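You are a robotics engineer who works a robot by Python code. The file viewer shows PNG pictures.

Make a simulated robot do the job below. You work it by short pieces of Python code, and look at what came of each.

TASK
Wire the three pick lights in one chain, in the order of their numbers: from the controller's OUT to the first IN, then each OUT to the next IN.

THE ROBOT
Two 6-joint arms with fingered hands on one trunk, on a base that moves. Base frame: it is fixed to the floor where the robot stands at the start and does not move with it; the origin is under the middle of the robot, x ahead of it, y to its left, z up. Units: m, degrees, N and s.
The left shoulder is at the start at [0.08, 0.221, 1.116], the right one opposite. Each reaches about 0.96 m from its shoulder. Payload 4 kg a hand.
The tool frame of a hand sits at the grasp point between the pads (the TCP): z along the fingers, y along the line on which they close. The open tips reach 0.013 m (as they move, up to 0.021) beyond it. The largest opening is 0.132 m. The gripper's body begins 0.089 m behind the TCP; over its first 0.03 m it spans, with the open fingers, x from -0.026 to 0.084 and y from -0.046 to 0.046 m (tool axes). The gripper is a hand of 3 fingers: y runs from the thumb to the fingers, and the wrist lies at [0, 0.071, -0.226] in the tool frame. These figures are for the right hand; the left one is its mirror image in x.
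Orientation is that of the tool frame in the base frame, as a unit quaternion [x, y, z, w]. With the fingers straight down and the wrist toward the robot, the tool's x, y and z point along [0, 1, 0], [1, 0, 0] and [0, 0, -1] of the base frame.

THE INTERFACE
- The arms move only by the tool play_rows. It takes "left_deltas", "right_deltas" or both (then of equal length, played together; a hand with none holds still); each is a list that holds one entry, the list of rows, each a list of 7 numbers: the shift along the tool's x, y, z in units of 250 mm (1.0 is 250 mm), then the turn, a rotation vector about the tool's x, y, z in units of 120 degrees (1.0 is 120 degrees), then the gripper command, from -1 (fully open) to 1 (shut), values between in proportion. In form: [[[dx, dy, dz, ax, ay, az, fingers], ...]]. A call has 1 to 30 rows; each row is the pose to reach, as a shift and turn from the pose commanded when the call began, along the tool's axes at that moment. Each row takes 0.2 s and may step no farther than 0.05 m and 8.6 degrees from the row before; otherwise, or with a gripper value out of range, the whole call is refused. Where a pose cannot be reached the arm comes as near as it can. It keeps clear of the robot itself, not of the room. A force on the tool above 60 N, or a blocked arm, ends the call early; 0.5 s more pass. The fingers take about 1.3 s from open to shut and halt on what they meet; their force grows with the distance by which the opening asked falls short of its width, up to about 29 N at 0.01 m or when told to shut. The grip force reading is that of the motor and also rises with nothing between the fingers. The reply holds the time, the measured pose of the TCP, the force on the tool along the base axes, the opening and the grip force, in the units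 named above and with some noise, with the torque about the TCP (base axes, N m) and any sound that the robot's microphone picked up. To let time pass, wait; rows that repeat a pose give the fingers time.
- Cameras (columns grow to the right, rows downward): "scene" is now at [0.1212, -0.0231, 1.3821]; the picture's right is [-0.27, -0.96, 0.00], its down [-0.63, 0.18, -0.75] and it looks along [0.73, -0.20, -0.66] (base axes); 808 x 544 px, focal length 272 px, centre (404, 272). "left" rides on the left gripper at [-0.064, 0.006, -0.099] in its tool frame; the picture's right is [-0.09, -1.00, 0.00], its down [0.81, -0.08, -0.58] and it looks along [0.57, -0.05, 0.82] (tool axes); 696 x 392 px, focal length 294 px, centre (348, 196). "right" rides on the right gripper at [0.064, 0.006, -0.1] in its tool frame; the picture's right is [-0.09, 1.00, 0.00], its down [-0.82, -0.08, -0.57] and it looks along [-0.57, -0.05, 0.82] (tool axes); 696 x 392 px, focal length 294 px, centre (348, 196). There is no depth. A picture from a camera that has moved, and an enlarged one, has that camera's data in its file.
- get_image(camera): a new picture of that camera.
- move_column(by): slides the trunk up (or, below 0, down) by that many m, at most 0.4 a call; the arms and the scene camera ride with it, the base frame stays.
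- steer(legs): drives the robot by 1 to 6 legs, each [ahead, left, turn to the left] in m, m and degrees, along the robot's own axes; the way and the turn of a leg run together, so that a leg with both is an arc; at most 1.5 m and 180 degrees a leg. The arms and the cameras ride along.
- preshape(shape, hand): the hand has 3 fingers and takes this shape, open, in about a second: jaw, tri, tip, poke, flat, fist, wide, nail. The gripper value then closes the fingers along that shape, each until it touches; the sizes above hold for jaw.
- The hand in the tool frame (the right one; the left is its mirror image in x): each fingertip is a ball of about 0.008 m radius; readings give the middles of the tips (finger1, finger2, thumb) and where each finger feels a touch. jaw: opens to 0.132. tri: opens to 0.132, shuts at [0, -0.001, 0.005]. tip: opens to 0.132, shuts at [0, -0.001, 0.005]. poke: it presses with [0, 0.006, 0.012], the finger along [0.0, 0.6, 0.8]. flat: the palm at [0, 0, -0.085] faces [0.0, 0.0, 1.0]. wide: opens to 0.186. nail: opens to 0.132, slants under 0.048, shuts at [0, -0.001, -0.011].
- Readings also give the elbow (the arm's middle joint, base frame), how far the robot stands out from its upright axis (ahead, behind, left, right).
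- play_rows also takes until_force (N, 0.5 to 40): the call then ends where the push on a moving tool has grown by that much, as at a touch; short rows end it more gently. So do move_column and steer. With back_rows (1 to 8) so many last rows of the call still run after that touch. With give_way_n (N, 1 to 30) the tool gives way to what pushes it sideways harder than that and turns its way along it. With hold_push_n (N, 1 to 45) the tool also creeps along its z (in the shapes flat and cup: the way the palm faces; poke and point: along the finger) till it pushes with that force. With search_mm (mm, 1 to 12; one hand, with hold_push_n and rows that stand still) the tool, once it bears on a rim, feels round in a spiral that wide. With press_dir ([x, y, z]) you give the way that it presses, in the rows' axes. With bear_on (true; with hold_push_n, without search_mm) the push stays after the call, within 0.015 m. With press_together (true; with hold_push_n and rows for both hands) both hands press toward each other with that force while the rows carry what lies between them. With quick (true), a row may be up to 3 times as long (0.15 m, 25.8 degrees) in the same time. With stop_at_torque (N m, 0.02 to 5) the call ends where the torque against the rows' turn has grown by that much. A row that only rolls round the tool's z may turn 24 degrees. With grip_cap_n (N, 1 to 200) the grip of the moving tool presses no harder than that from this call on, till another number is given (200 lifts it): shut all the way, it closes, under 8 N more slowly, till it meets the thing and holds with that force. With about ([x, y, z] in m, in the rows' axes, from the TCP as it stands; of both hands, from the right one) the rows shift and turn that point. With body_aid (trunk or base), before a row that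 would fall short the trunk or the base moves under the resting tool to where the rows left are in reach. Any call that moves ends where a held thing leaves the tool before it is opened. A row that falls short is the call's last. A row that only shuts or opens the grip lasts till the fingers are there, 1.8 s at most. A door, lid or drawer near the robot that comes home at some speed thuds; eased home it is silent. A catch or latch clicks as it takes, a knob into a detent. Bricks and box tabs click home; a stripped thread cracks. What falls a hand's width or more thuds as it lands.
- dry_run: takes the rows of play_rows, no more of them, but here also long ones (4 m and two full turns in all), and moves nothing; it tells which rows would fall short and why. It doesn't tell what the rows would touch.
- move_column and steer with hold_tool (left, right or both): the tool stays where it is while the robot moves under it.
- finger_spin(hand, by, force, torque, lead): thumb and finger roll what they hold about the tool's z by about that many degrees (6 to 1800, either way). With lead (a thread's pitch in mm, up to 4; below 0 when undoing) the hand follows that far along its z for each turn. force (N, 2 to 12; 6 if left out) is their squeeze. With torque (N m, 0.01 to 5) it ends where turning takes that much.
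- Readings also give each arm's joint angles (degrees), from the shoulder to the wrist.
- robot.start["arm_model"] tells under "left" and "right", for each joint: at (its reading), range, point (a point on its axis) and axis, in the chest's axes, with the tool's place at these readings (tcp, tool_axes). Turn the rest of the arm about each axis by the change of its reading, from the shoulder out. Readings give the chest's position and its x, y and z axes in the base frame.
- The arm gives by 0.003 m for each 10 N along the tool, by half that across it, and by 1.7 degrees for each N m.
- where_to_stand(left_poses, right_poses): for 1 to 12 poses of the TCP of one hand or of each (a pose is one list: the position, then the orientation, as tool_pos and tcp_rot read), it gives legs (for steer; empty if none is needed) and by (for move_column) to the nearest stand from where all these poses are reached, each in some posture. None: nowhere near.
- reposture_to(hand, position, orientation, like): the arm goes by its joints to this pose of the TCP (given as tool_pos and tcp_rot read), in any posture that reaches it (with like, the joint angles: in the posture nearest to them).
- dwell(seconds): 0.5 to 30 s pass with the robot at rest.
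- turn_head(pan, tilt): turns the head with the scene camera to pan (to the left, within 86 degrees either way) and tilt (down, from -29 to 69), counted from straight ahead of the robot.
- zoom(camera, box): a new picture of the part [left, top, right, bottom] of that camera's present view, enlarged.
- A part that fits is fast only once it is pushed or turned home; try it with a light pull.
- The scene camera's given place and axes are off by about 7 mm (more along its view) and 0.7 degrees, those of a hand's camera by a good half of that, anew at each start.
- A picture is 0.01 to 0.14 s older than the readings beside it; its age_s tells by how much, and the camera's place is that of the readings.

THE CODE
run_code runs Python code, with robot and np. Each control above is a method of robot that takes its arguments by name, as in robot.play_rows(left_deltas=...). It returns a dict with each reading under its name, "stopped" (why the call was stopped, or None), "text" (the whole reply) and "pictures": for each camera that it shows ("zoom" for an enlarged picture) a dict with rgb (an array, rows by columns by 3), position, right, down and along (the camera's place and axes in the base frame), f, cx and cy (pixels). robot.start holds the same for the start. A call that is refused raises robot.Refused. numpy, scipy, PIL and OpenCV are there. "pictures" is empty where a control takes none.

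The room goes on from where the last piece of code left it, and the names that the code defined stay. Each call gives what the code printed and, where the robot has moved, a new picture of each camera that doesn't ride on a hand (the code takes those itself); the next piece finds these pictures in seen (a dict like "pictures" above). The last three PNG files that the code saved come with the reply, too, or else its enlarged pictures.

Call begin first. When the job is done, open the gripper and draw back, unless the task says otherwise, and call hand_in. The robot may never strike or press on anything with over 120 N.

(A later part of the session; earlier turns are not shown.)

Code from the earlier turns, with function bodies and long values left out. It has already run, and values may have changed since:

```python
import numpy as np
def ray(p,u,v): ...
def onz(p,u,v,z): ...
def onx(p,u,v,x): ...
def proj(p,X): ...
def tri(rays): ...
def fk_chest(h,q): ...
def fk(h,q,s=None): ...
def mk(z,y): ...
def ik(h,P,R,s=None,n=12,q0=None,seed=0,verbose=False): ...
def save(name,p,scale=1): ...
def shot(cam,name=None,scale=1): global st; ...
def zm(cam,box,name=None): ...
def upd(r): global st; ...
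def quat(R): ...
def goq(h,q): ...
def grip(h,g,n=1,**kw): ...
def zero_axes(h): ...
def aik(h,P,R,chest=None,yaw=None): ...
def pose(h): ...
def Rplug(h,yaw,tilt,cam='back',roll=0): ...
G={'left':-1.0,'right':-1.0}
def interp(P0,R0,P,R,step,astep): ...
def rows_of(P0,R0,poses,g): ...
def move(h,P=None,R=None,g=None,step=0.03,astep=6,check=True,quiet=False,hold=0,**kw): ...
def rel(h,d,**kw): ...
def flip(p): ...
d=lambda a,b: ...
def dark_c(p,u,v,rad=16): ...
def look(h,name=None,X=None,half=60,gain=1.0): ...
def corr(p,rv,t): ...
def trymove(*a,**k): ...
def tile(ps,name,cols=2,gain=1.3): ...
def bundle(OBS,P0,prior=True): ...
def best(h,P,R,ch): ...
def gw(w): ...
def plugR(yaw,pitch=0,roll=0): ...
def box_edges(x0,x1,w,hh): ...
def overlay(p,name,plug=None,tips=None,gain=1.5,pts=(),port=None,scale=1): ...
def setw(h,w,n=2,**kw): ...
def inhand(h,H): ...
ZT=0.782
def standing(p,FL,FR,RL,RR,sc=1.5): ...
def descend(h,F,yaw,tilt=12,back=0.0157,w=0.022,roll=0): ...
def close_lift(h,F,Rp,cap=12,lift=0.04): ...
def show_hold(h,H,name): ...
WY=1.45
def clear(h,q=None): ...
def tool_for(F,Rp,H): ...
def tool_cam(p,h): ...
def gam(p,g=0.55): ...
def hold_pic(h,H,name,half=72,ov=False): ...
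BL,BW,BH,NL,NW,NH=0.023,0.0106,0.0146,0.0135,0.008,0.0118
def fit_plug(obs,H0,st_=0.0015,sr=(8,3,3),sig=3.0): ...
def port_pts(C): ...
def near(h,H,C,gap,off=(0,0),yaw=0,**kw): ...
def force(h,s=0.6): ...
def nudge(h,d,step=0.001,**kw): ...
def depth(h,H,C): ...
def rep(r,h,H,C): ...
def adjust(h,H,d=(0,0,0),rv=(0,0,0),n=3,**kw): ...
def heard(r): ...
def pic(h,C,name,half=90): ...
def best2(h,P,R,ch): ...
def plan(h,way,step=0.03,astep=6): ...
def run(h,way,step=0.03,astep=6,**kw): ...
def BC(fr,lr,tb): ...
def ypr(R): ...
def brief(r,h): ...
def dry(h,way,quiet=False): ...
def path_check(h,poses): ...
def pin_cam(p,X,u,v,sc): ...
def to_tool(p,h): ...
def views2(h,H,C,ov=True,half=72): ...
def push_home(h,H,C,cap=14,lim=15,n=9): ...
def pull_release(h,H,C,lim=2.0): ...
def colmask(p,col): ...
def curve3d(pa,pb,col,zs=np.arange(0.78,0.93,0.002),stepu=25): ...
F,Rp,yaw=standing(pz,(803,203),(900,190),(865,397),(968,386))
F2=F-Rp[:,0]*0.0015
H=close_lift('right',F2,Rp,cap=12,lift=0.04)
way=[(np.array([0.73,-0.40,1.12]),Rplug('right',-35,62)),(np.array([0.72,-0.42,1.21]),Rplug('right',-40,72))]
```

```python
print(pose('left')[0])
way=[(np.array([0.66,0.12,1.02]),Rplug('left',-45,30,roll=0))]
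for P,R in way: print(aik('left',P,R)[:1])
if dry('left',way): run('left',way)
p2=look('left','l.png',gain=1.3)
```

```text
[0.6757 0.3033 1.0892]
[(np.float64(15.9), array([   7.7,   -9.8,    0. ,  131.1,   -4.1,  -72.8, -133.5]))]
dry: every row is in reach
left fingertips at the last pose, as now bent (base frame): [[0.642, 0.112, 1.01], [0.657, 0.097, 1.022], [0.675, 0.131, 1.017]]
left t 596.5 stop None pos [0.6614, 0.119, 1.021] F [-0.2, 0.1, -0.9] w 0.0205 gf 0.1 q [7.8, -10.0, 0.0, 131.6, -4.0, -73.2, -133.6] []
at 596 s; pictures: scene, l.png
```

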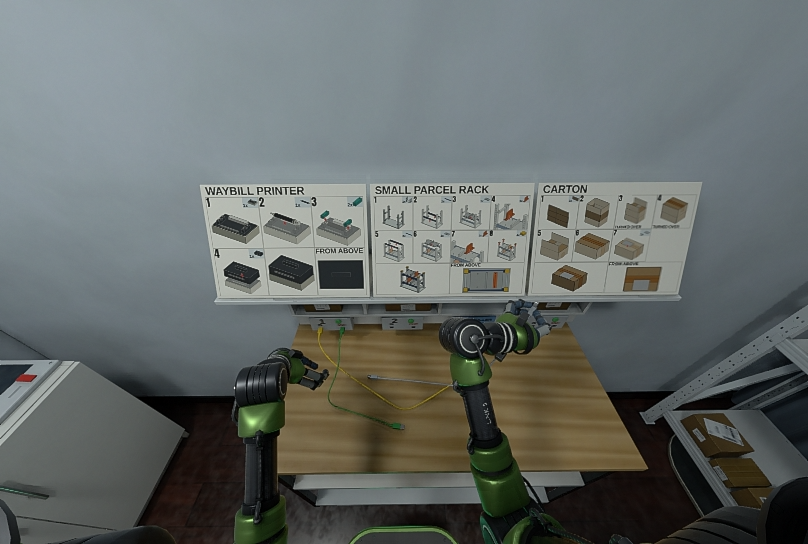

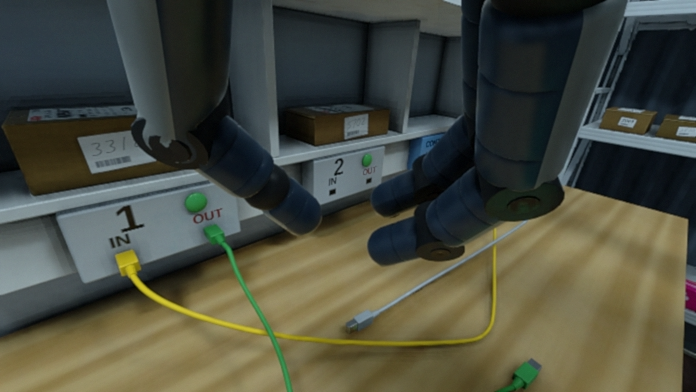

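```python
setw('left',0.10)
way=[(np.array([0.66,0.04,1.0]),Rplug('left',-72,35,roll=0))]
for P,R in way: print(aik('left',P,R)[:1])
if dry('left',way): run('left',way)
p2=look('left','l.png',gain=1.3)
pz=look('left','a.png',np.array([0.75,-0.33,0.88]),half=150,gain=1.3)
```

```text
[(np.float64(16.7), array([   5.7,   -8.4,    0. ,  124.3,   19.4,  -68.1, -155.3]))]
dry: every row is in reach
left fingertips at the last pose, as now bent (base frame): [[0.602, 0.029, 0.988], [0.608, 0.009, 1.001], [0.716, 0.056, 0.996]]
left t 599.1 stop None pos [0.6589, 0.0405, 0.9998] F [0.2, -0.1, -0.6] w 0.1017 gf 0.2 q [5.8, -8.9, 0.0, 125.0, 19.4, -68.5, -155.2] []
at 599 s; pictures: scene, l.png, a.png
```

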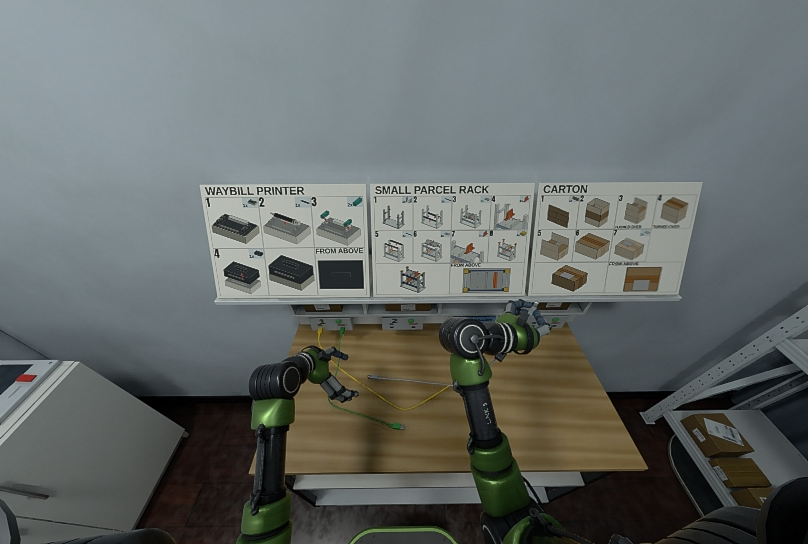

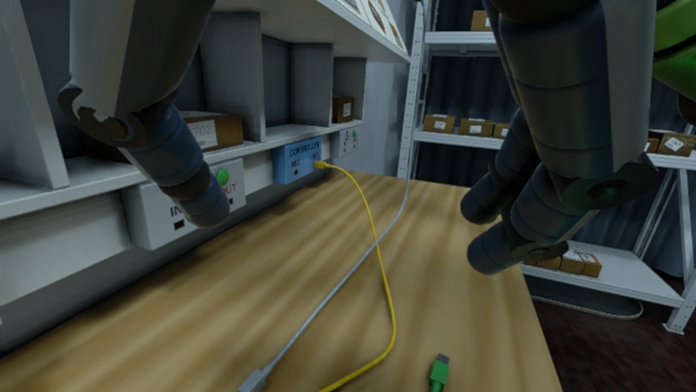

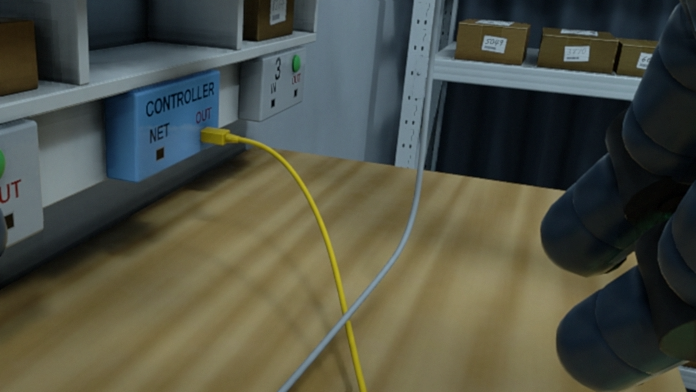

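```python
way=[(np.array([0.72,-0.55,1.14]),Rplug('right',-50,65)),(np.array([0.72,-0.68,1.05]),Rplug('right',-62,50)),(np.array([0.72,-0.76,0.98]),Rplug('right',-68,40))]
for P,R in way: print(aik('right',P,R)[:1])
if dry('right',way): run('right',way,step=0.012,astep=3)
p2=look('left','l.png',gain=1.3)
p=look('scene','s.png',np.array([0.75,-0.3,0.79]),half=160)
```

```text
[(np.float64(13.5), array([   2.8,    6.1,    0. ,  117.6,  -75. , -101.5,  -48.6]))]
[(np.float64(13.6), array([  20.8,   15.8,    0. ,   97.3,  -62.7, -101.4,  -48.6]))]
[(np.float64(17.1), array([ 30.3,  25.5,   0. ,  75.6, -54.9, -97.9, -45.5]))]
dry: every row is in reach
right fingertips at the last pose, as now bent (base frame): [[0.73, -0.748, 0.968], [0.737, -0.766, 0.984], [0.711, -0.766, 0.976]]
Traceback (most recent call last):
  File "code119", line 3, in <module>
    if dry('right',way): run('right',way,step=0.012,astep=3)
                         ~~~^^^^^^^^^^^^^^^^^^^^^^^^^^^^^^^^
  File "code66", line 9, in run
    ps=plan(h,way,step,astep); w,j,q=path_check(h,ps)
                                     ~~~~~~~~~~^^^^^^
  File "code86", line 11, in path_check
    if led<0.012 or gap<0.008: raise RuntimeError(f'wrist too near: ledge {led} face {gap}')
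                               ^^^^^^^^^^^^^^^^^^^^^^^^^^^^^^^^^^^^^^^^^^^^^^^^^^^^^^^^^^^^^
RuntimeError: wrist too near: ledge 0.009 face 0.127
at 599 s; pictures: scene
```

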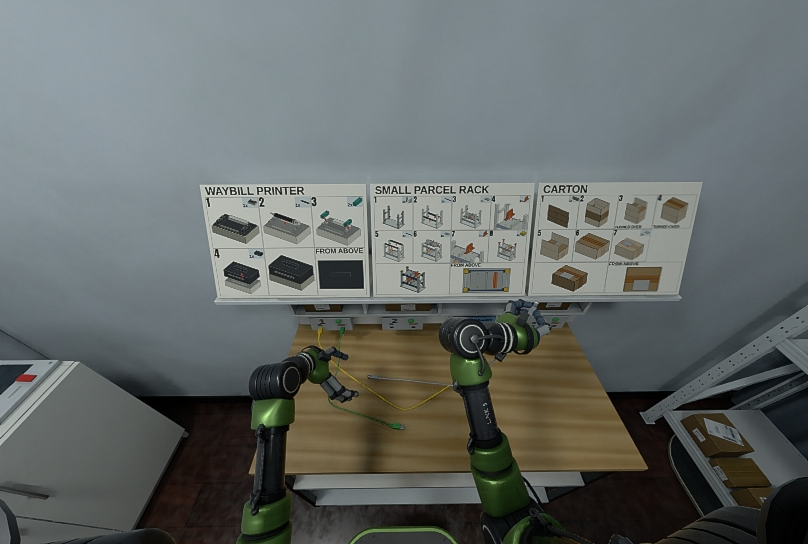

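```python
way=[(np.array([0.71,-0.55,1.14]),Rplug('right',-50,65)),(np.array([0.70,-0.68,1.05]),Rplug('right',-60,50)),(np.array([0.69,-0.76,0.98]),Rplug('right',-65,40))]
for P,R in way: print(aik('right',P,R)[:1])
if dry('right',way): run('right',way,step=0.012,astep=3)
p2=look('left','l.png',gain=1.3)
p=look('scene','s.png',np.array([0.75,-0.3,0.79]),half=160)
```

```text
[(np.float64(13.4), array([   2.9,    4.7,    0. ,  119.3,  -75. , -101.6,  -48.9]))]
[(np.float64(15.6), array([ 22. ,  12.3,   0. , 102.3, -61.9, -99.4, -51.2]))]
[(np.float64(19.5), array([ 32.4,  20. ,   0. ,  84. , -54.4, -95.5, -50.7]))]
dry: every row is in reach
right fingertips at the last pose, as now bent (base frame): [[0.7, -0.748, 0.968], [0.707, -0.765, 0.984], [0.682, -0.766, 0.976]]
right t 608.0 stop None pos [0.6919, -0.7587, 0.9784] F [-0.5, 0.3, 0.0] w 0.0098 gf 12.0 q [32.4, 20.0, 0.0, 84.6, -54.0, -95.8, -51.2] []
at 608 s; pictures: scene, l.png, s.png
```

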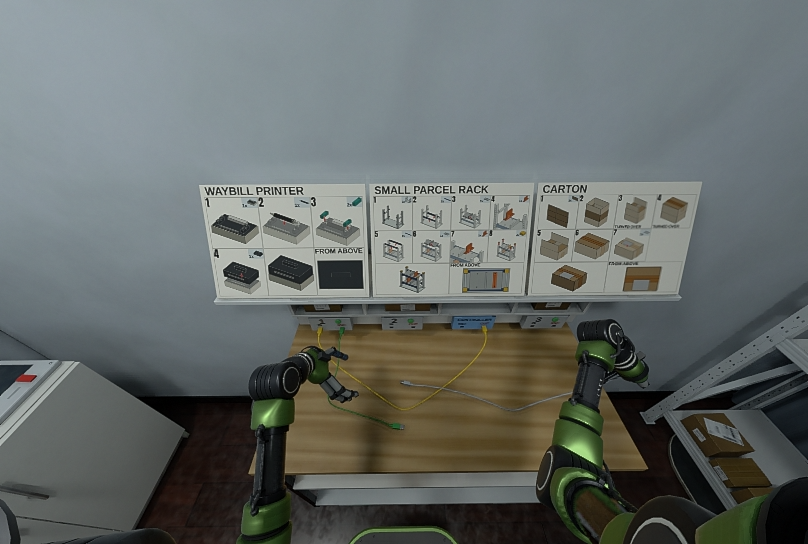

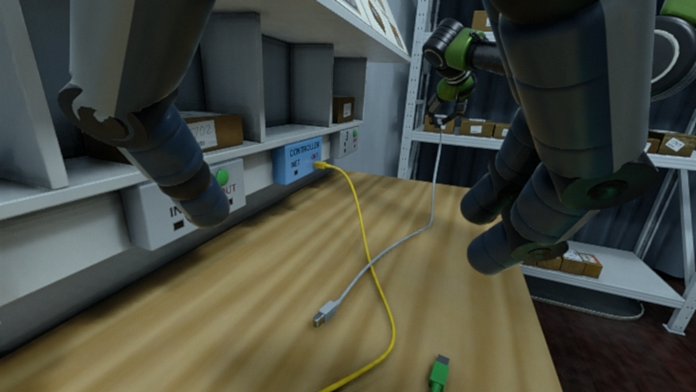

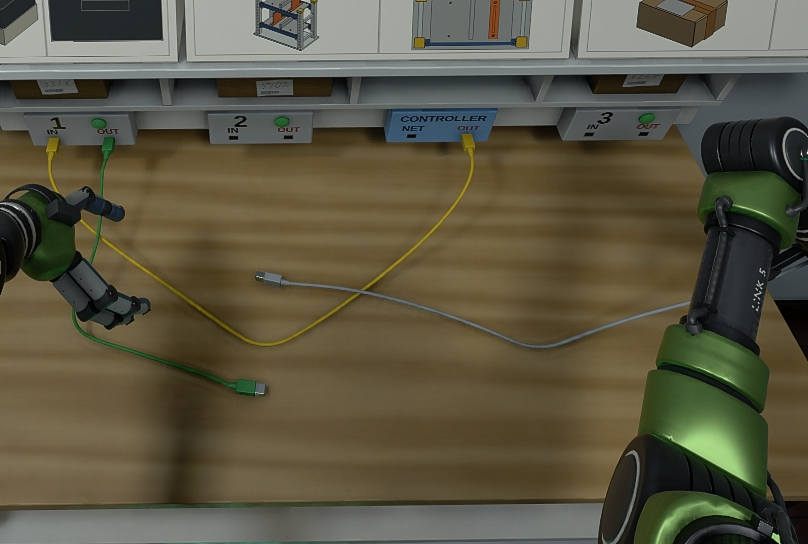

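```python
print(onz(p,256,277,ZT+0.01),onz(p,540,346,ZT+0.002),onz(p,362,291,ZT+0.015))
way=[(np.array([0.69,-0.815,0.975]),Rplug('right',-65,38))]
if dry('right',way): run('right',way,step=0.008,astep=3)
p=look('scene','s.png',np.array([0.75,-0.3,0.79]),half=160)
for cz in (1.34,1.38,1.42,1.445):
    print(cz,[best2('right',np.array(P),Rplug('right',y,t),(0.177,-0.119,cz)) for P,y,t in [((0.69,-0.815,0.975),-65,38),((0.74,-0.76,0.90),-50,28),((0.78,-0.73,0.84),-40,16),((0.79,-0.72,0.797),-35,11)]])
```

```text
[ 0.7378 -0.0939  0.792 ] [ 0.6591 -0.4624  0.784 ] [ 0.7195 -0.2373  0.797 ]
dry: every row is in reach
right fingertips at the last pose, as now bent (base frame): [[0.697, -0.804, 0.965], [0.705, -0.821, 0.98], [0.68, -0.823, 0.973]]
right t 610.7 stop None pos [0.6897, -0.8166, 0.9743] F [-0.9, -1.1, -0.4] w 0.0098 gf 12.0 q [37.9, 25.5, 0.0, 76.1, -52.3, -90.7, -53.0] []
1.34 [14, 21, 26, 33]
1.38 [18, 25, 31, 28]
1.42 [22, 29, 38, None]
1.445 [24, 32, 27, None]
at 611 s; pictures: scene, s.png
```

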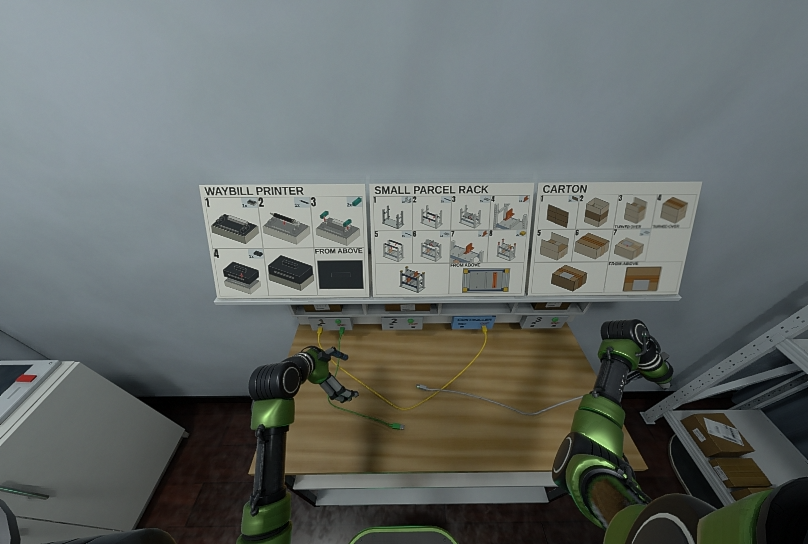

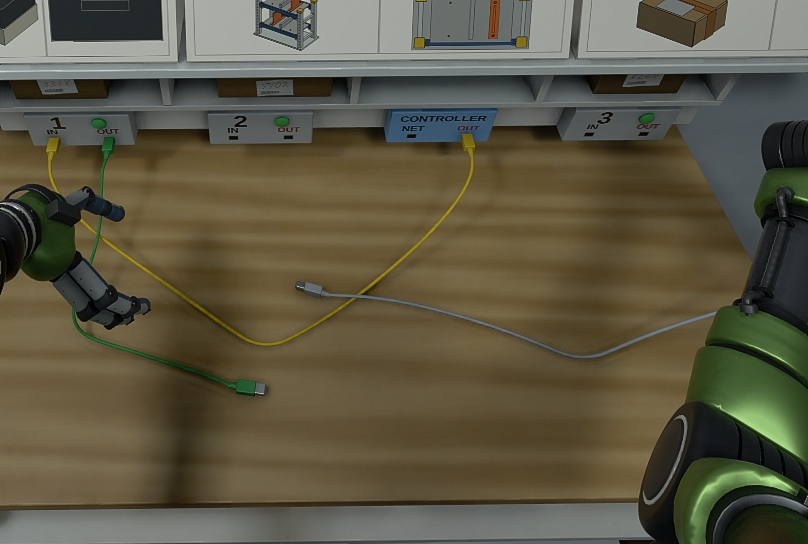

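```python
way=[(np.array([0.73,-0.78,0.94]),Rplug('right',-30,30))]
if dry('right',way): run('right',way,step=0.01,astep=4)
r=upd(robot.move_column(by=-0.05)); print(r['stopped'],r['chest position'],pose('right')[0])
way=[(np.array([0.77,-0.73,0.86]),Rplug('right',10,20)),(np.array([0.78,-0.69,0.83]),Rplug('right',30,13))]
for P,R in way: print(aik('right',P,R)[:1])
if dry('right',way): run('right',way,step=0.008,astep=4)
p=look('scene','s.png',np.array([0.72,-0.4,0.79]),half=160)
p2=look('left','l.png',gain=1.3)
```

```text
dry: every row is in reach
right fingertips at the last pose, as now bent (base frame): [[0.729, -0.764, 0.932], [0.747, -0.774, 0.944], [0.725, -0.79, 0.938]]
right t 613.1 stop None pos [0.7298, -0.7785, 0.9414] F [-0.2, -0.6, -0.2] w 0.0098 gf 11.6 q [39.8, 21.9, 0.0, 78.9, -38.2, -70.2, -83.8] []
None [0.1758, -0.1208, 1.3949] [ 0.7302 -0.7778  0.8917]
[(np.float64(45.7), array([  39.6,   25.3,    0. ,   71. ,  -16.6,  -54.9, -126.3]))]
[(np.float64(24.3), array([  36.7,   26.1,    0. ,   66.1,   -8.3,  -50.9, -147.7]))]
dry: every row is in reach
right fingertips at the last pose, as now bent (base frame): [[0.764, -0.685, 0.822], [0.785, -0.674, 0.829], [0.786, -0.7, 0.826]]
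right t 618.6 stop None pos [0.7793, -0.6898, 0.831] F [0.2, 0.4, -0.5] w 0.0095 gf 11.7 q [37.3, 25.9, 0.0, 66.7, -7.6, -51.6, -148.5] []
at 619 s; pictures: scene, s.png, l.png
```

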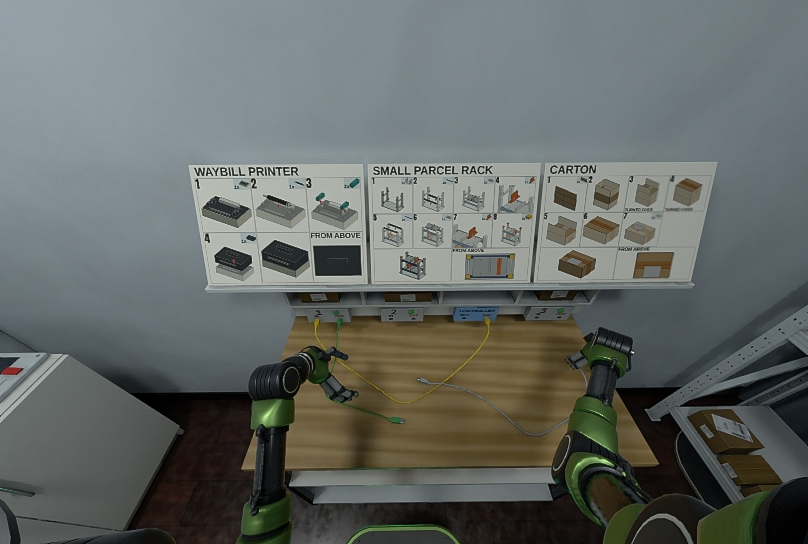

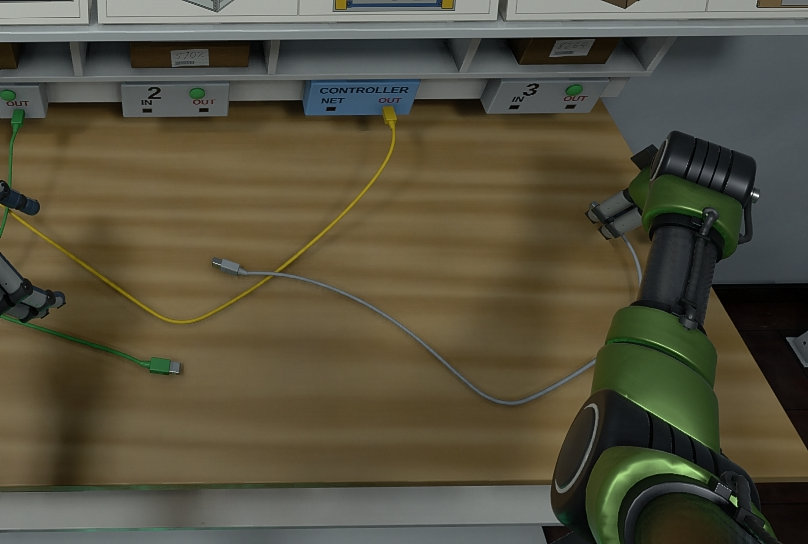

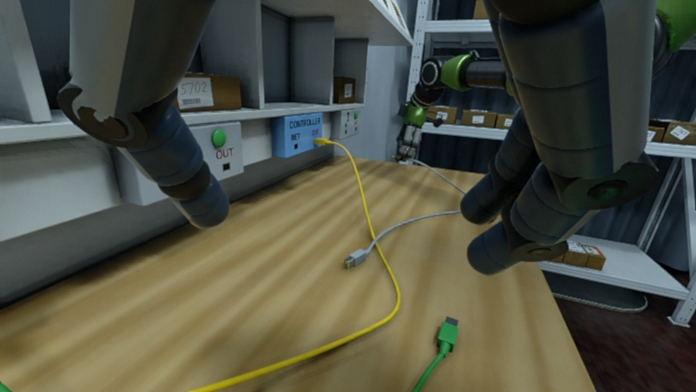

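```python
way=[(np.array([0.805,-0.675,0.815]),Rplug('right',-5,11))]
for P,R in way+[(np.array([0.805,-0.675,0.797]),Rplug('right',-5,11))]: print(aik('right',P,R)[:1])
if dry('right',way): run('right',way,step=0.008,astep=4)
r=move('right',np.array([0.805,-0.675,0.795]),Rplug('right',-5,11),step=0.002,until_force=1.5)
r=setw('right',0.018,3); brief(r,'right')
p2=look('right','r.png',gain=1.3)
P,R=pose('right'); setw('right',0.03); move('right',P+[-0.01,0,0.06],R,step=0.01)
p=look('scene','s.png',np.array([0.72,-0.4,0.79]),half=160)
p2=look('right','a.png',gain=1.3)
```

```text
[(np.float64(50.7), array([ 28.5,  32.6,   0. ,  53.3, -37. , -64.3, -97.9]))]
[(np.float64(46.6), array([ 28.5,  33.5,   0. ,  48.6, -38.2, -61.4, -95.4]))]
dry: every row is in reach
right fingertips at the last pose, as now bent (base frame): [[0.795, -0.663, 0.807], [0.819, -0.665, 0.812], [0.805, -0.688, 0.81]]
right t 621.0 stop None pos [0.8062, -0.6752, 0.8138] F [0.1, -0.9, -0.1] w 0.0095 gf 11.9 q [28.7, 32.3, 0.0, 53.9, -36.8, -64.5, -98.5] []
right t 623.8 stop stopped in row 10 (right hand): the force on the tool changed by as much as was asked; the commanded pose now lies on the row's line, as far along as the tool got pos [0.804, -0.6766, 0.7967] F [-0.4, 0.5, 0.6] w 0.0094 gf 12.0 q [28.8, 32.8, 0.0, 50.0, -37.8, -61.7, -96.4] []
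right t 625.1 stop None pos [0.804, -0.6765, 0.7964] F [-0.1, 0.5, 0.1] w 0.0161 gf 0.0 q [28.8, 32.8, 0.0, 49.9, -37.8, -61.7, -96.4] []
right t 628.3 stop None pos [0.7931, -0.6751, 0.855] F [0.3, -0.3, -0.6] w 0.0303 gf 0.0 q [29.2, 29.2, 0.0, 66.0, -34.5, -71.5, -104.7] []
at 628 s; pictures: scene, r.png, s.png, a.png
```

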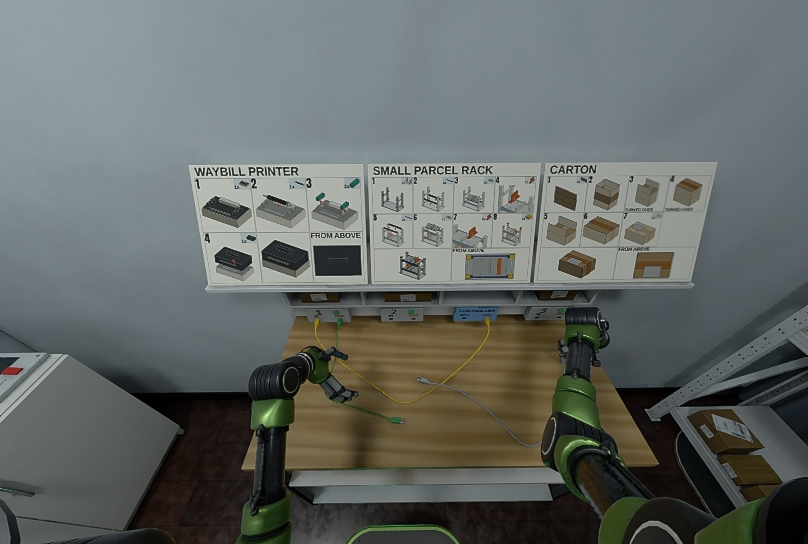

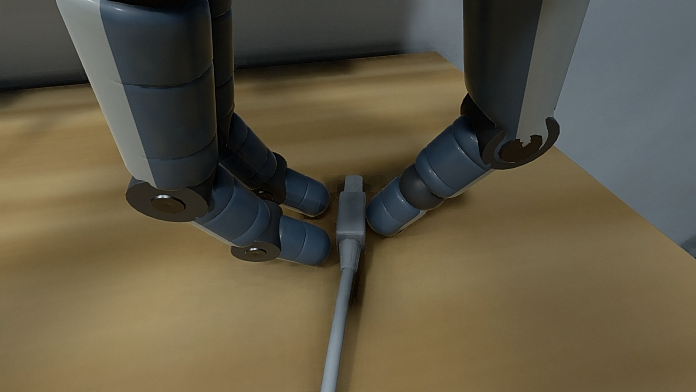

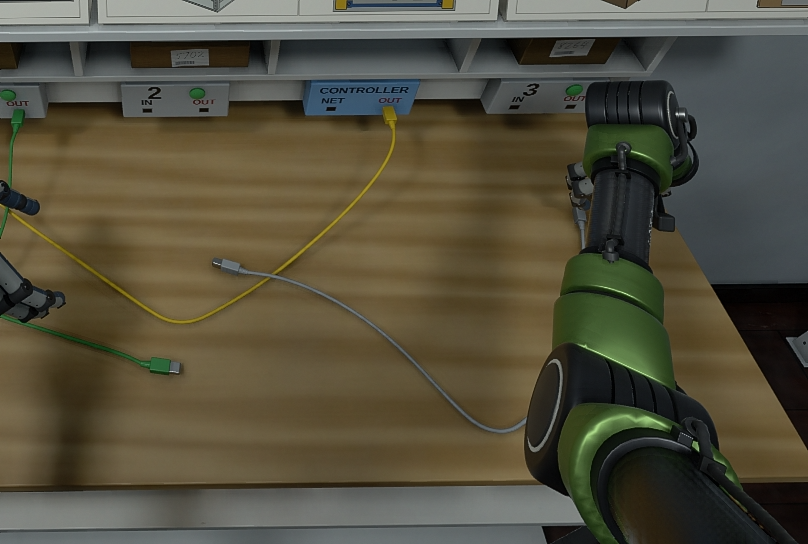

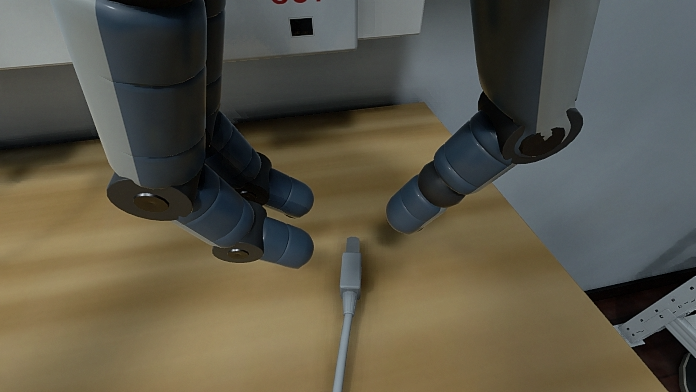

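```python
way=[(np.array([0.76,-0.62,0.90]),Rplug('right',-5,15)),(np.array([0.72,-0.50,0.94]),Rplug('right',-10,15))]
if dry('right',way): run('right',way)
def side(h,yaw,pitch=0,tilt=12,roll=90): return plugR(yaw,pitch,roll if h=='right' else -roll)@Rplug(h,0,tilt)
HP=np.array([0.73,-0.08,0.98]); ax=plugR(-10,20)[:,0]
tests=[('right',(0.597,-0.09,0.796),Rplug('right',-97,4)),('right',(0.60,-0.09,0.86),Rplug('right',-90,4)),('right',(0.66,-0.10,0.92),Rplug('right',-50,14)),('right',HP,Rplug('right',-10,24)),('left',HP-ax*0.065,side('left',-10,20,18)),('right',HP,side('right',-10,0,12)),('right',(0.86,-0.0675,0.8945),side('right',WY,0,12))]
for bx in (0.10,0.177):
 for by in (-0.05,0.02,0.10):
  for cz in (1.32,1.38,1.44,1.50):
    print(bx,by,cz,[best2(h,np.array(P),R,(bx,by,cz)) for h,P,R in tests])
```

```text
dry: every row is in reach
right fingertips at the last pose, as now bent (base frame): [[0.715, -0.476, 0.933], [0.738, -0.48, 0.939], [0.718, -0.524, 0.937]]
right t 631.2 stop None pos [0.7219, -0.5006, 0.9419] F [0.0, 0.1, 0.2] w 0.0303 gf 0.0 q [12.6, 10.3, 0.0, 107.9, -40.4, -99.6, -99.2] []
0.1 -0.05 1.32 [-22, -33, -33, -7, 36, 26, None]
0.1 -0.05 1.38 [-13, -24, -26, -2, 42, 32, None]
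0.1 -0.05 1.44 [-2, -15, -17, 3, 48, 39, None]
0.1 -0.05 1.5 [12, -4, -8, 9, 52, 46, None]
0.1 0.02 1.32 [-26, -37, -31, -4, 43, 20, None]
0.1 0.02 1.38 [-16, -28, -24, 0, 50, 26, None]
0.1 0.02 1.44 [-6, -18, -17, 6, 56, 33, None]
0.1 0.02 1.5 [6, -7, -8, 12, 50, 40, None]
0.1 0.1 1.32 [-29, -39, -27, 0, 51, 14, None]
0.1 0.1 1.38 [-19, -30, -21, 4, 58, 20, None]
0.1 0.1 1.44 [-8, -20, -14, 10, 61, 27, None]
0.1 0.1 1.5 [3, -9, -6, 17, 43, 34, None]
0.177 -0.05 1.32 [-25, -36, -40, -13, 35, 23, 32]
0.177 -0.05 1.38 [-16, -28, -33, -9, 41, 30, 40]
0.177 -0.05 1.44 [-6, -19, -25, -3, 47, 37, None]
0.177 -0.05 1.5 [4, -9, -16, 2, 52, 43, None]
0.177 0.02 1.32 [-29, -41, -37, -10, 41, 16, 28]
0.177 0.02 1.38 [-20, -31, -31, -5, 50, 23, 36]
0.177 0.02 1.44 [-10, -22, -23, 0, 56, 29, None]
0.177 0.02 1.5 [0, -12, -14, 6, 61, 36, None]
0.177 0.1 1.32 [-32, -43, -32, -5, 46, 9, 23]
0.177 0.1 1.38 [-23, -33, -26, 0, 55, 15, 22]
0.177 0.1 1.44 [-13, -24, -18, 6, 65, 22, None]
0.177 0.1 1.5 [-2, -13, -11, 12, 63, 28, None]
at 631 s; pictures: scene
```

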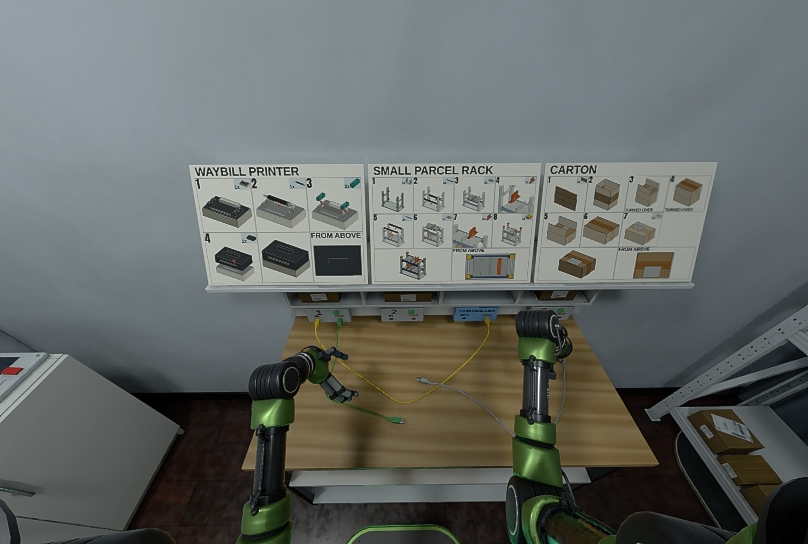

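```python
print(robot.start['arm_model']['right']['slides'])
tests=[('right',(0.597,-0.09,0.796),Rplug('right',-97,4)),('right',(0.597,-0.09,0.84),Rplug('right',-97,4,roll=6)),('right',(0.62,-0.09,0.85),Rplug('right',-70,10,roll=10)),('right',(0.66,-0.10,0.90),Rplug('right',-40,20,roll=10)),('right',HP,Rplug('right',-10,24)),('left',HP-ax*0.065,side('left',-10,20,18)),('right',HP,side('right',-10,0,12))]
for bx in (-0.05,0.0,0.05,0.1):
 for by in (-0.10,-0.03,0.04):
  for cz in (1.44,1.50,1.54):
    print(bx,by,cz,[best2(h,np.array(P),R,(bx,by,cz)) for h,P,R in tests])
```

```text
[False, False, False, False, False, False, False]
-0.05 -0.1 1.44 [None, None, None, None, None, None, None]
-0.05 -0.1 1.5 [None, None, None, None, None, None, None]
-0.05 -0.1 1.54 [None, None, None, None, None, None, None]
-0.05 -0.03 1.44 [None, None, None, 14, 22, None, None]
-0.05 -0.03 1.5 [None, None, None, None, None, None, None]
-0.05 -0.03 1.54 [None, None, None, None, None, None, None]
-0.05 0.04 1.44 [None, None, 12, 12, 23, None, None]
-0.05 0.04 1.5 [None, None, None, 21, 19, None, None]
-0.05 0.04 1.54 [None, None, None, None, None, None, None]
0.0 -0.1 1.44 [None, 10, 10, 6, 16, 35, 46]
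0.0 -0.1 1.5 [None, None, None, None, None, None, None]
0.0 -0.1 1.54 [None, None, None, None, None, None, None]
0.0 -0.03 1.44 [None, 1, 2, 4, 14, 35, 44]
0.0 -0.03 1.5 [None, None, None, 15, 22, None, None]
0.0 -0.03 1.54 [None, None, None, 18, 21, None, None]
0.0 0.04 1.44 [None, -2, 0, 5, 16, 29, 40]
0.0 0.04 1.5 [None, 14, 14, 14, 23, None, None]
0.0 0.04 1.54 [None, None, None, 22, 29, None, None]
0.05 -0.1 1.44 [12, 0, -1, -1, 7, 45, 46]
0.05 -0.1 1.5 [None, 14, 13, 9, 15, 33, 47]
0.05 -0.1 1.54 [None, None, None, 18, 22, None, 30]
0.05 -0.03 1.44 [3, -5, -4, -1, 8, 52, 40]
0.05 -0.03 1.5 [None, 7, 7, 7, 15, 33, 47]
0.05 -0.03 1.54 [None, 19, 18, 15, 20, None, 30]
0.05 0.04 1.44 [-1, -8, -6, 0, 11, 52, 35]
0.05 0.04 1.5 [None, 3, 5, 9, 17, 27, 43]
0.05 0.04 1.54 [None, 13, 14, 15, 22, None, 21]
0.1 -0.1 1.44 [1, -4, -7, -6, 2, 43, 44]
0.1 -0.1 1.5 [None, 6, 4, 2, 8, 49, 51]
0.1 -0.1 1.54 [None, 16, 14, 10, 14, 36, 51]
0.1 -0.03 1.44 [-3, -8, -9, -5, 3, 50, 37]
0.1 -0.03 1.5 [10, 1, 1, 2, 10, 52, 44]
0.1 -0.03 1.54 [None, 10, 9, 9, 15, 36, 49]
0.1 0.04 1.44 [-7, -11, -10, -3, 7, 58, 31]
0.1 0.04 1.5 [5, -1, 0, 5, 13, 49, 38]
0.1 0.04 1.54 [20, 6, 8, 11, 18, 30, 44]
at 631 s; pictures: none, as the robot has not moved
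```

```python
for bx,by,cz in [(0.065,-0.08,1.46),(0.065,-0.12,1.46),(0.07,-0.12,1.45),(0.05,-0.08,1.45)]:
    print(bx,by,cz,[ (lambda s:(s[0][0],s[0][1][3]) if s else None)(aik('right',np.array(P),R,chest=(bx,by,cz),yaw=1.45)) for P,R in [((0.597,-0.09,0.796),Rplug('right',-97,4)),((0.597,-0.09,0.815),Rplug('right',-97,4)),((0.597,-0.09,0.84),Rplug('right',-97,4,roll=10))]])
setw('left',0.02)
way=[(np.array([0.68,0.22,1.02]),Rplug('left',-10,30,roll=-40))]
if dry('left',way): run('left',way)
r=upd(robot.move_column(by=0.06)); print(r['stopped'],r['chest position'])
r=upd(robot.steer(legs=[[-0.11,0.01,0]])); print(r['stopped'],r['chest position'],pose('right')[0],pose('left')[0])
p=look('scene','s.png',np.array([0.62,-0.05,0.79]),half=90)
```

```text
0.065 -0.08 1.46 [(np.float64(12.2), np.float64(26.2)), (np.float64(5.6), np.float64(37.0)), (np.float64(1.9), np.float64(61.1))]
0.065 -0.12 1.46 [None, (np.float64(12.6), np.float64(23.6)), (np.float64(5.0), np.float64(55.2))]
0.07 -0.12 1.45 [(np.float64(15.0), np.float64(20.4)), (np.float64(7.1), np.float64(34.0)), (np.float64(2.7), np.float64(59.1))]
0.05 -0.08 1.45 [(np.float64(14.0), np.float64(16.0)), (np.float64(6.3), np.float64(32.7)), (np.float64(1.5), np.float64(59.0))]
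dry: every row is in reach
left fingertips at the last pose, as now bent (base frame): [[0.669, 0.204, 1.022], [0.691, 0.207, 1.032], [0.684, 0.231, 1.006]]
left t 636.3 stop None pos [0.68, 0.2225, 1.0191] F [0.5, 0.2, -0.2] w 0.0192 gf 0.2 q [30.8, 9.6, 0.0, 119.0, 12.7, -108.4, -106.8] []
None [0.177, -0.1193, 1.4541]
None [0.071, -0.1122, 1.4552] [ 0.6143 -0.4932  1.0003] [0.5732 0.2301 1.0783]
at 640 s; pictures: scene, s.png
```

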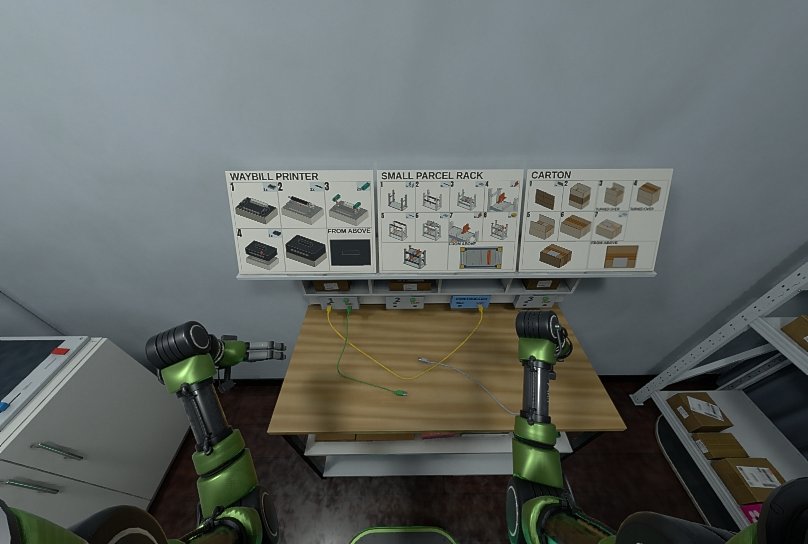

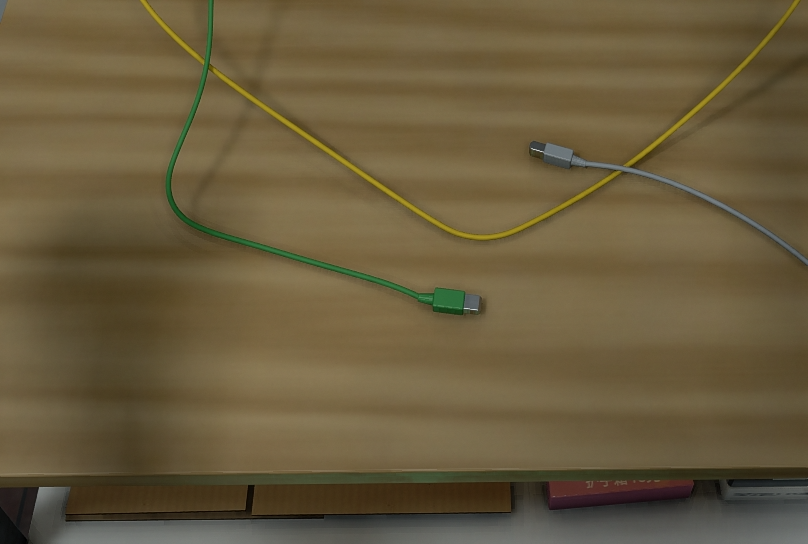

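```python
a=onz(p,433,296,ZT+BW); b=onz(p,464,299,ZT+BW); print(a,b,np.degrees(np.arctan2(*(b-a)[[1,0]])))
c=(a+b)/2
way=[(np.array([0.65,-0.30,0.92]),Rplug('right',-15,25,roll=10)),(np.array([0.62,-0.15,0.87]),Rplug('right',-55,15,roll=22)),(np.array([c[0],c[1]+0.003,0.835]),Rplug('right',-97,4,roll=12))]
for P,R in way: print(aik('right',P,R)[:1])
if dry('right',way): run('right',way,step=0.02,astep=5)
p2=look('right','r.png',gain=1.3)
pz=look('right',None,c,half=90); overlay(gam(pz,0.7),'a.png',None,None,scale=1.5,gain=1.1)
```

```text
[ 0.6007 -0.073   0.7926] [ 0.599  -0.0966  0.7926] -94.12615051390365
[(np.float64(17.0), array([-10.8,   6.8,   0. ,  97.3, -37.8, -98. , -59.2]))]
[(np.float64(2.4), array([ -26.2,   14.5,    0. ,   81.4,  -15. , -112.6,   -3.2]))]
[(np.float64(5.5), array([ -27.7,   26.6,    0. ,   58.6,   14.3, -109.5,   39.8]))]
dry: every row is in reach
right fingertips at the last pose, as now bent (base frame): [[0.624, -0.072, 0.835], [0.621, -0.096, 0.837], [0.577, -0.078, 0.827]]
right t 646.8 stop None pos [0.5993, -0.0806, 0.8364] F [-0.2, -0.2, 0.3] w 0.0303 gf 0.1 q [-27.6, 25.9, 0.0, 60.3, 14.4, -110.2, 40.0] []
at 647 s; pictures: scene, r.png, a.png
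```

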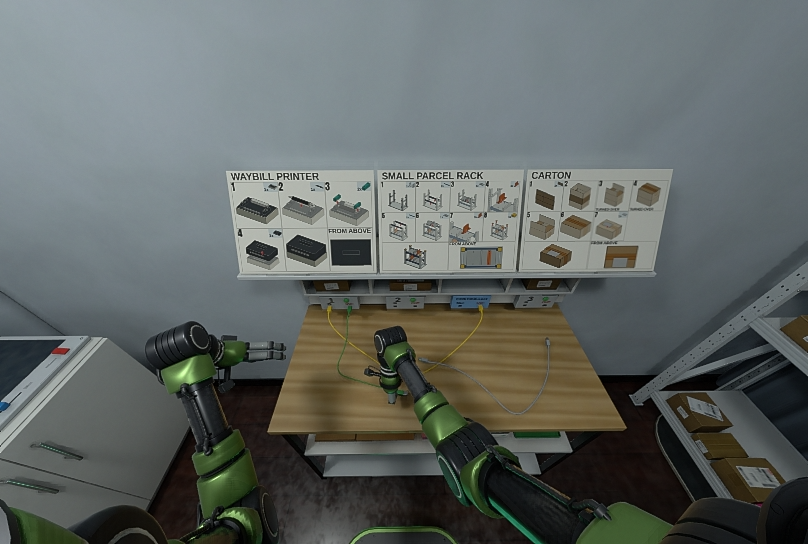

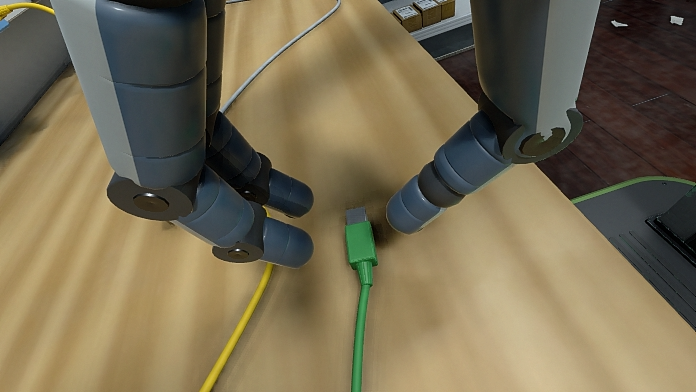

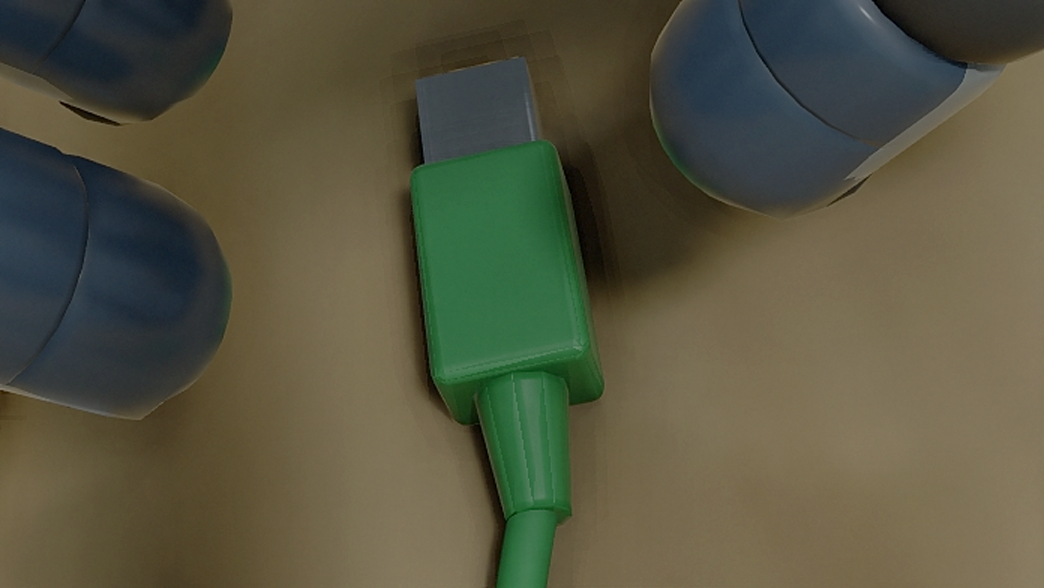

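```python
def flat(p,FL,FR,RL,RR,sc=1.5):
    c=[onz(p,u/sc,v/sc,ZT+BW) for u,v in (FL,FR,RL,RR)]
    f=(c[0]+c[1])/2; b=(c[2]+c[3])/2; yaw=np.degrees(np.arctan2(f[1]-b[1],f[0]-b[0])); R=plugR(yaw,0,90)
    F=(f+b)/2+R[:,0]*BL/2-[0,0,BW/2]
    print('len',np.linalg.norm(f-b),'w',np.linalg.norm(c[0]-c[1]),np.linalg.norm(c[2]-c[3]),'yaw',yaw,'F',F)
    return F,R,yaw
F,Rp,yaw=flat(pz,(412,170),(550,138),(435,382),(588,345))
setw('right',0.026)
Rg=Rplug('right',yaw,2,roll=2.5); Pg=F-Rp[:,0]*0.0125; Pg[2]=ZT+0.030
print(aik('right',Pg,Rg)[:1],aik('right',Pg-[0,0,0.017],Rg)[:1])
move('right',Pg,Rg,step=0.008,astep=3)
r=move('right',Pg-[0,0,0.020],Rg,step=0.002,until_force=2.5); print(r.get('right_touch'),r['right_fingertips'])
pz=look('right',None,F-Rp[:,0]*0.01,half=90); overlay(gam(pz,0.7),'a.png',(F,Rp),None,scale=1.5,gain=1.1)
```

```text
len 0.022587385220599956 w 0.013919172753610277 0.01414776046057071 yaw -96.40223676443097 F [ 0.6008 -0.1052  0.7873]
[(np.float64(7.5), array([ -23.6,   34.9,    0. ,   39.4,   18. , -107.5,   32.5]))] [(np.float64(12.6), array([ -23.6,   37.7,    0. ,   31.4,   17.6, -102.4,   30.8]))]
right t 649.1 stop None pos [0.6026, -0.0927, 0.8109] F [0.5, -1.0, -0.4] w 0.0269 gf 0.0 q [-23.6, 34.1, 0.0, 41.3, 17.9, -108.3, 32.8] []
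right t 651.8 stop stopped in row 10 (right hand): the force on the tool changed by as much as was asked; the commanded pose now lies on the row's line, as far along as the tool got pos [0.6027, -0.0928, 0.7963] F [-0.6, 0.6, 2.2] w 0.0257 gf 0.0 q [-23.5, 36.6, 0.0, 33.9, 17.5, -103.7, 31.2] []
[None, None, [0.0048, -0.0237, 0.0157]] [[0.013, 0.0206, 0.0049], [-0.0121, 0.0225, 0.0066], [0.0, -0.0221, 0.0039]]
at 652 s; pictures: scene, a.png
```

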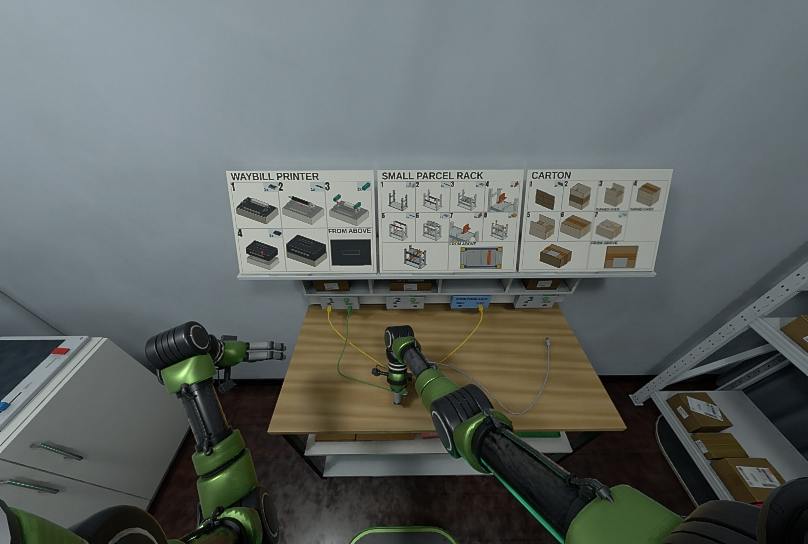

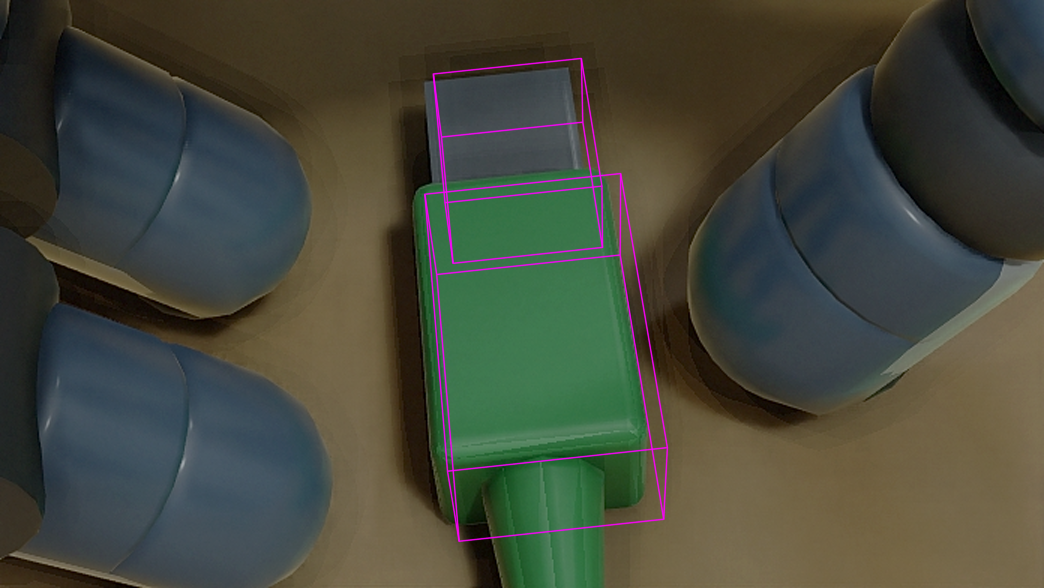

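```python
G['right']=1.0; r=grip('right',1.0,3,grip_cap_n=10); brief(r,'right'); print(r['right_fingertips'],r.get('right_touch'))
P,R=pose('right'); H=(R.T@(F-P),R.T@Rp)
q=hold_pic('right',H,'b.png',ov=False)
r=move('right',P+[0,0,0.012],R,step=0.003); print(r['right_fingertips'],r.get('right_touch'))
q=hold_pic('right',H,'a.png',ov=True)
```

```text
right t 653.3 stop None pos [0.6009, -0.0927, 0.795] F [0.6, -0.3, 0.8] w 0.0117 gf 10.1 q [-23.6, 36.3, 0.0, 34.3, 17.5, -103.7, 31.3] []
[[0.0122, 0.0146, 0.0047], [-0.0119, 0.0127, 0.0051], [0.0004, -0.0139, 0.0031]] [[0.0109, 0.0074, 0.0044], [-0.0111, 0.0063, 0.0046], [0.0, -0.0082, 0.0042]]
right t 654.7 stop None pos [0.602, -0.0926, 0.8069] F [-0.3, 0.3, 0.4] w 0.0117 gf 9.6 q [-23.6, 34.6, 0.0, 39.7, 17.8, -107.2, 32.5] []
[[0.0122, 0.0146, 0.0047], [-0.0119, 0.0127, 0.0051], [0.0004, -0.0139, 0.0031]] [[0.0112, 0.0083, 0.005], [-0.0101, 0.0076, 0.0054], [-0.0005, -0.0077, 0.0033]]
at 655 s; pictures: scene, b.png, a.png
```

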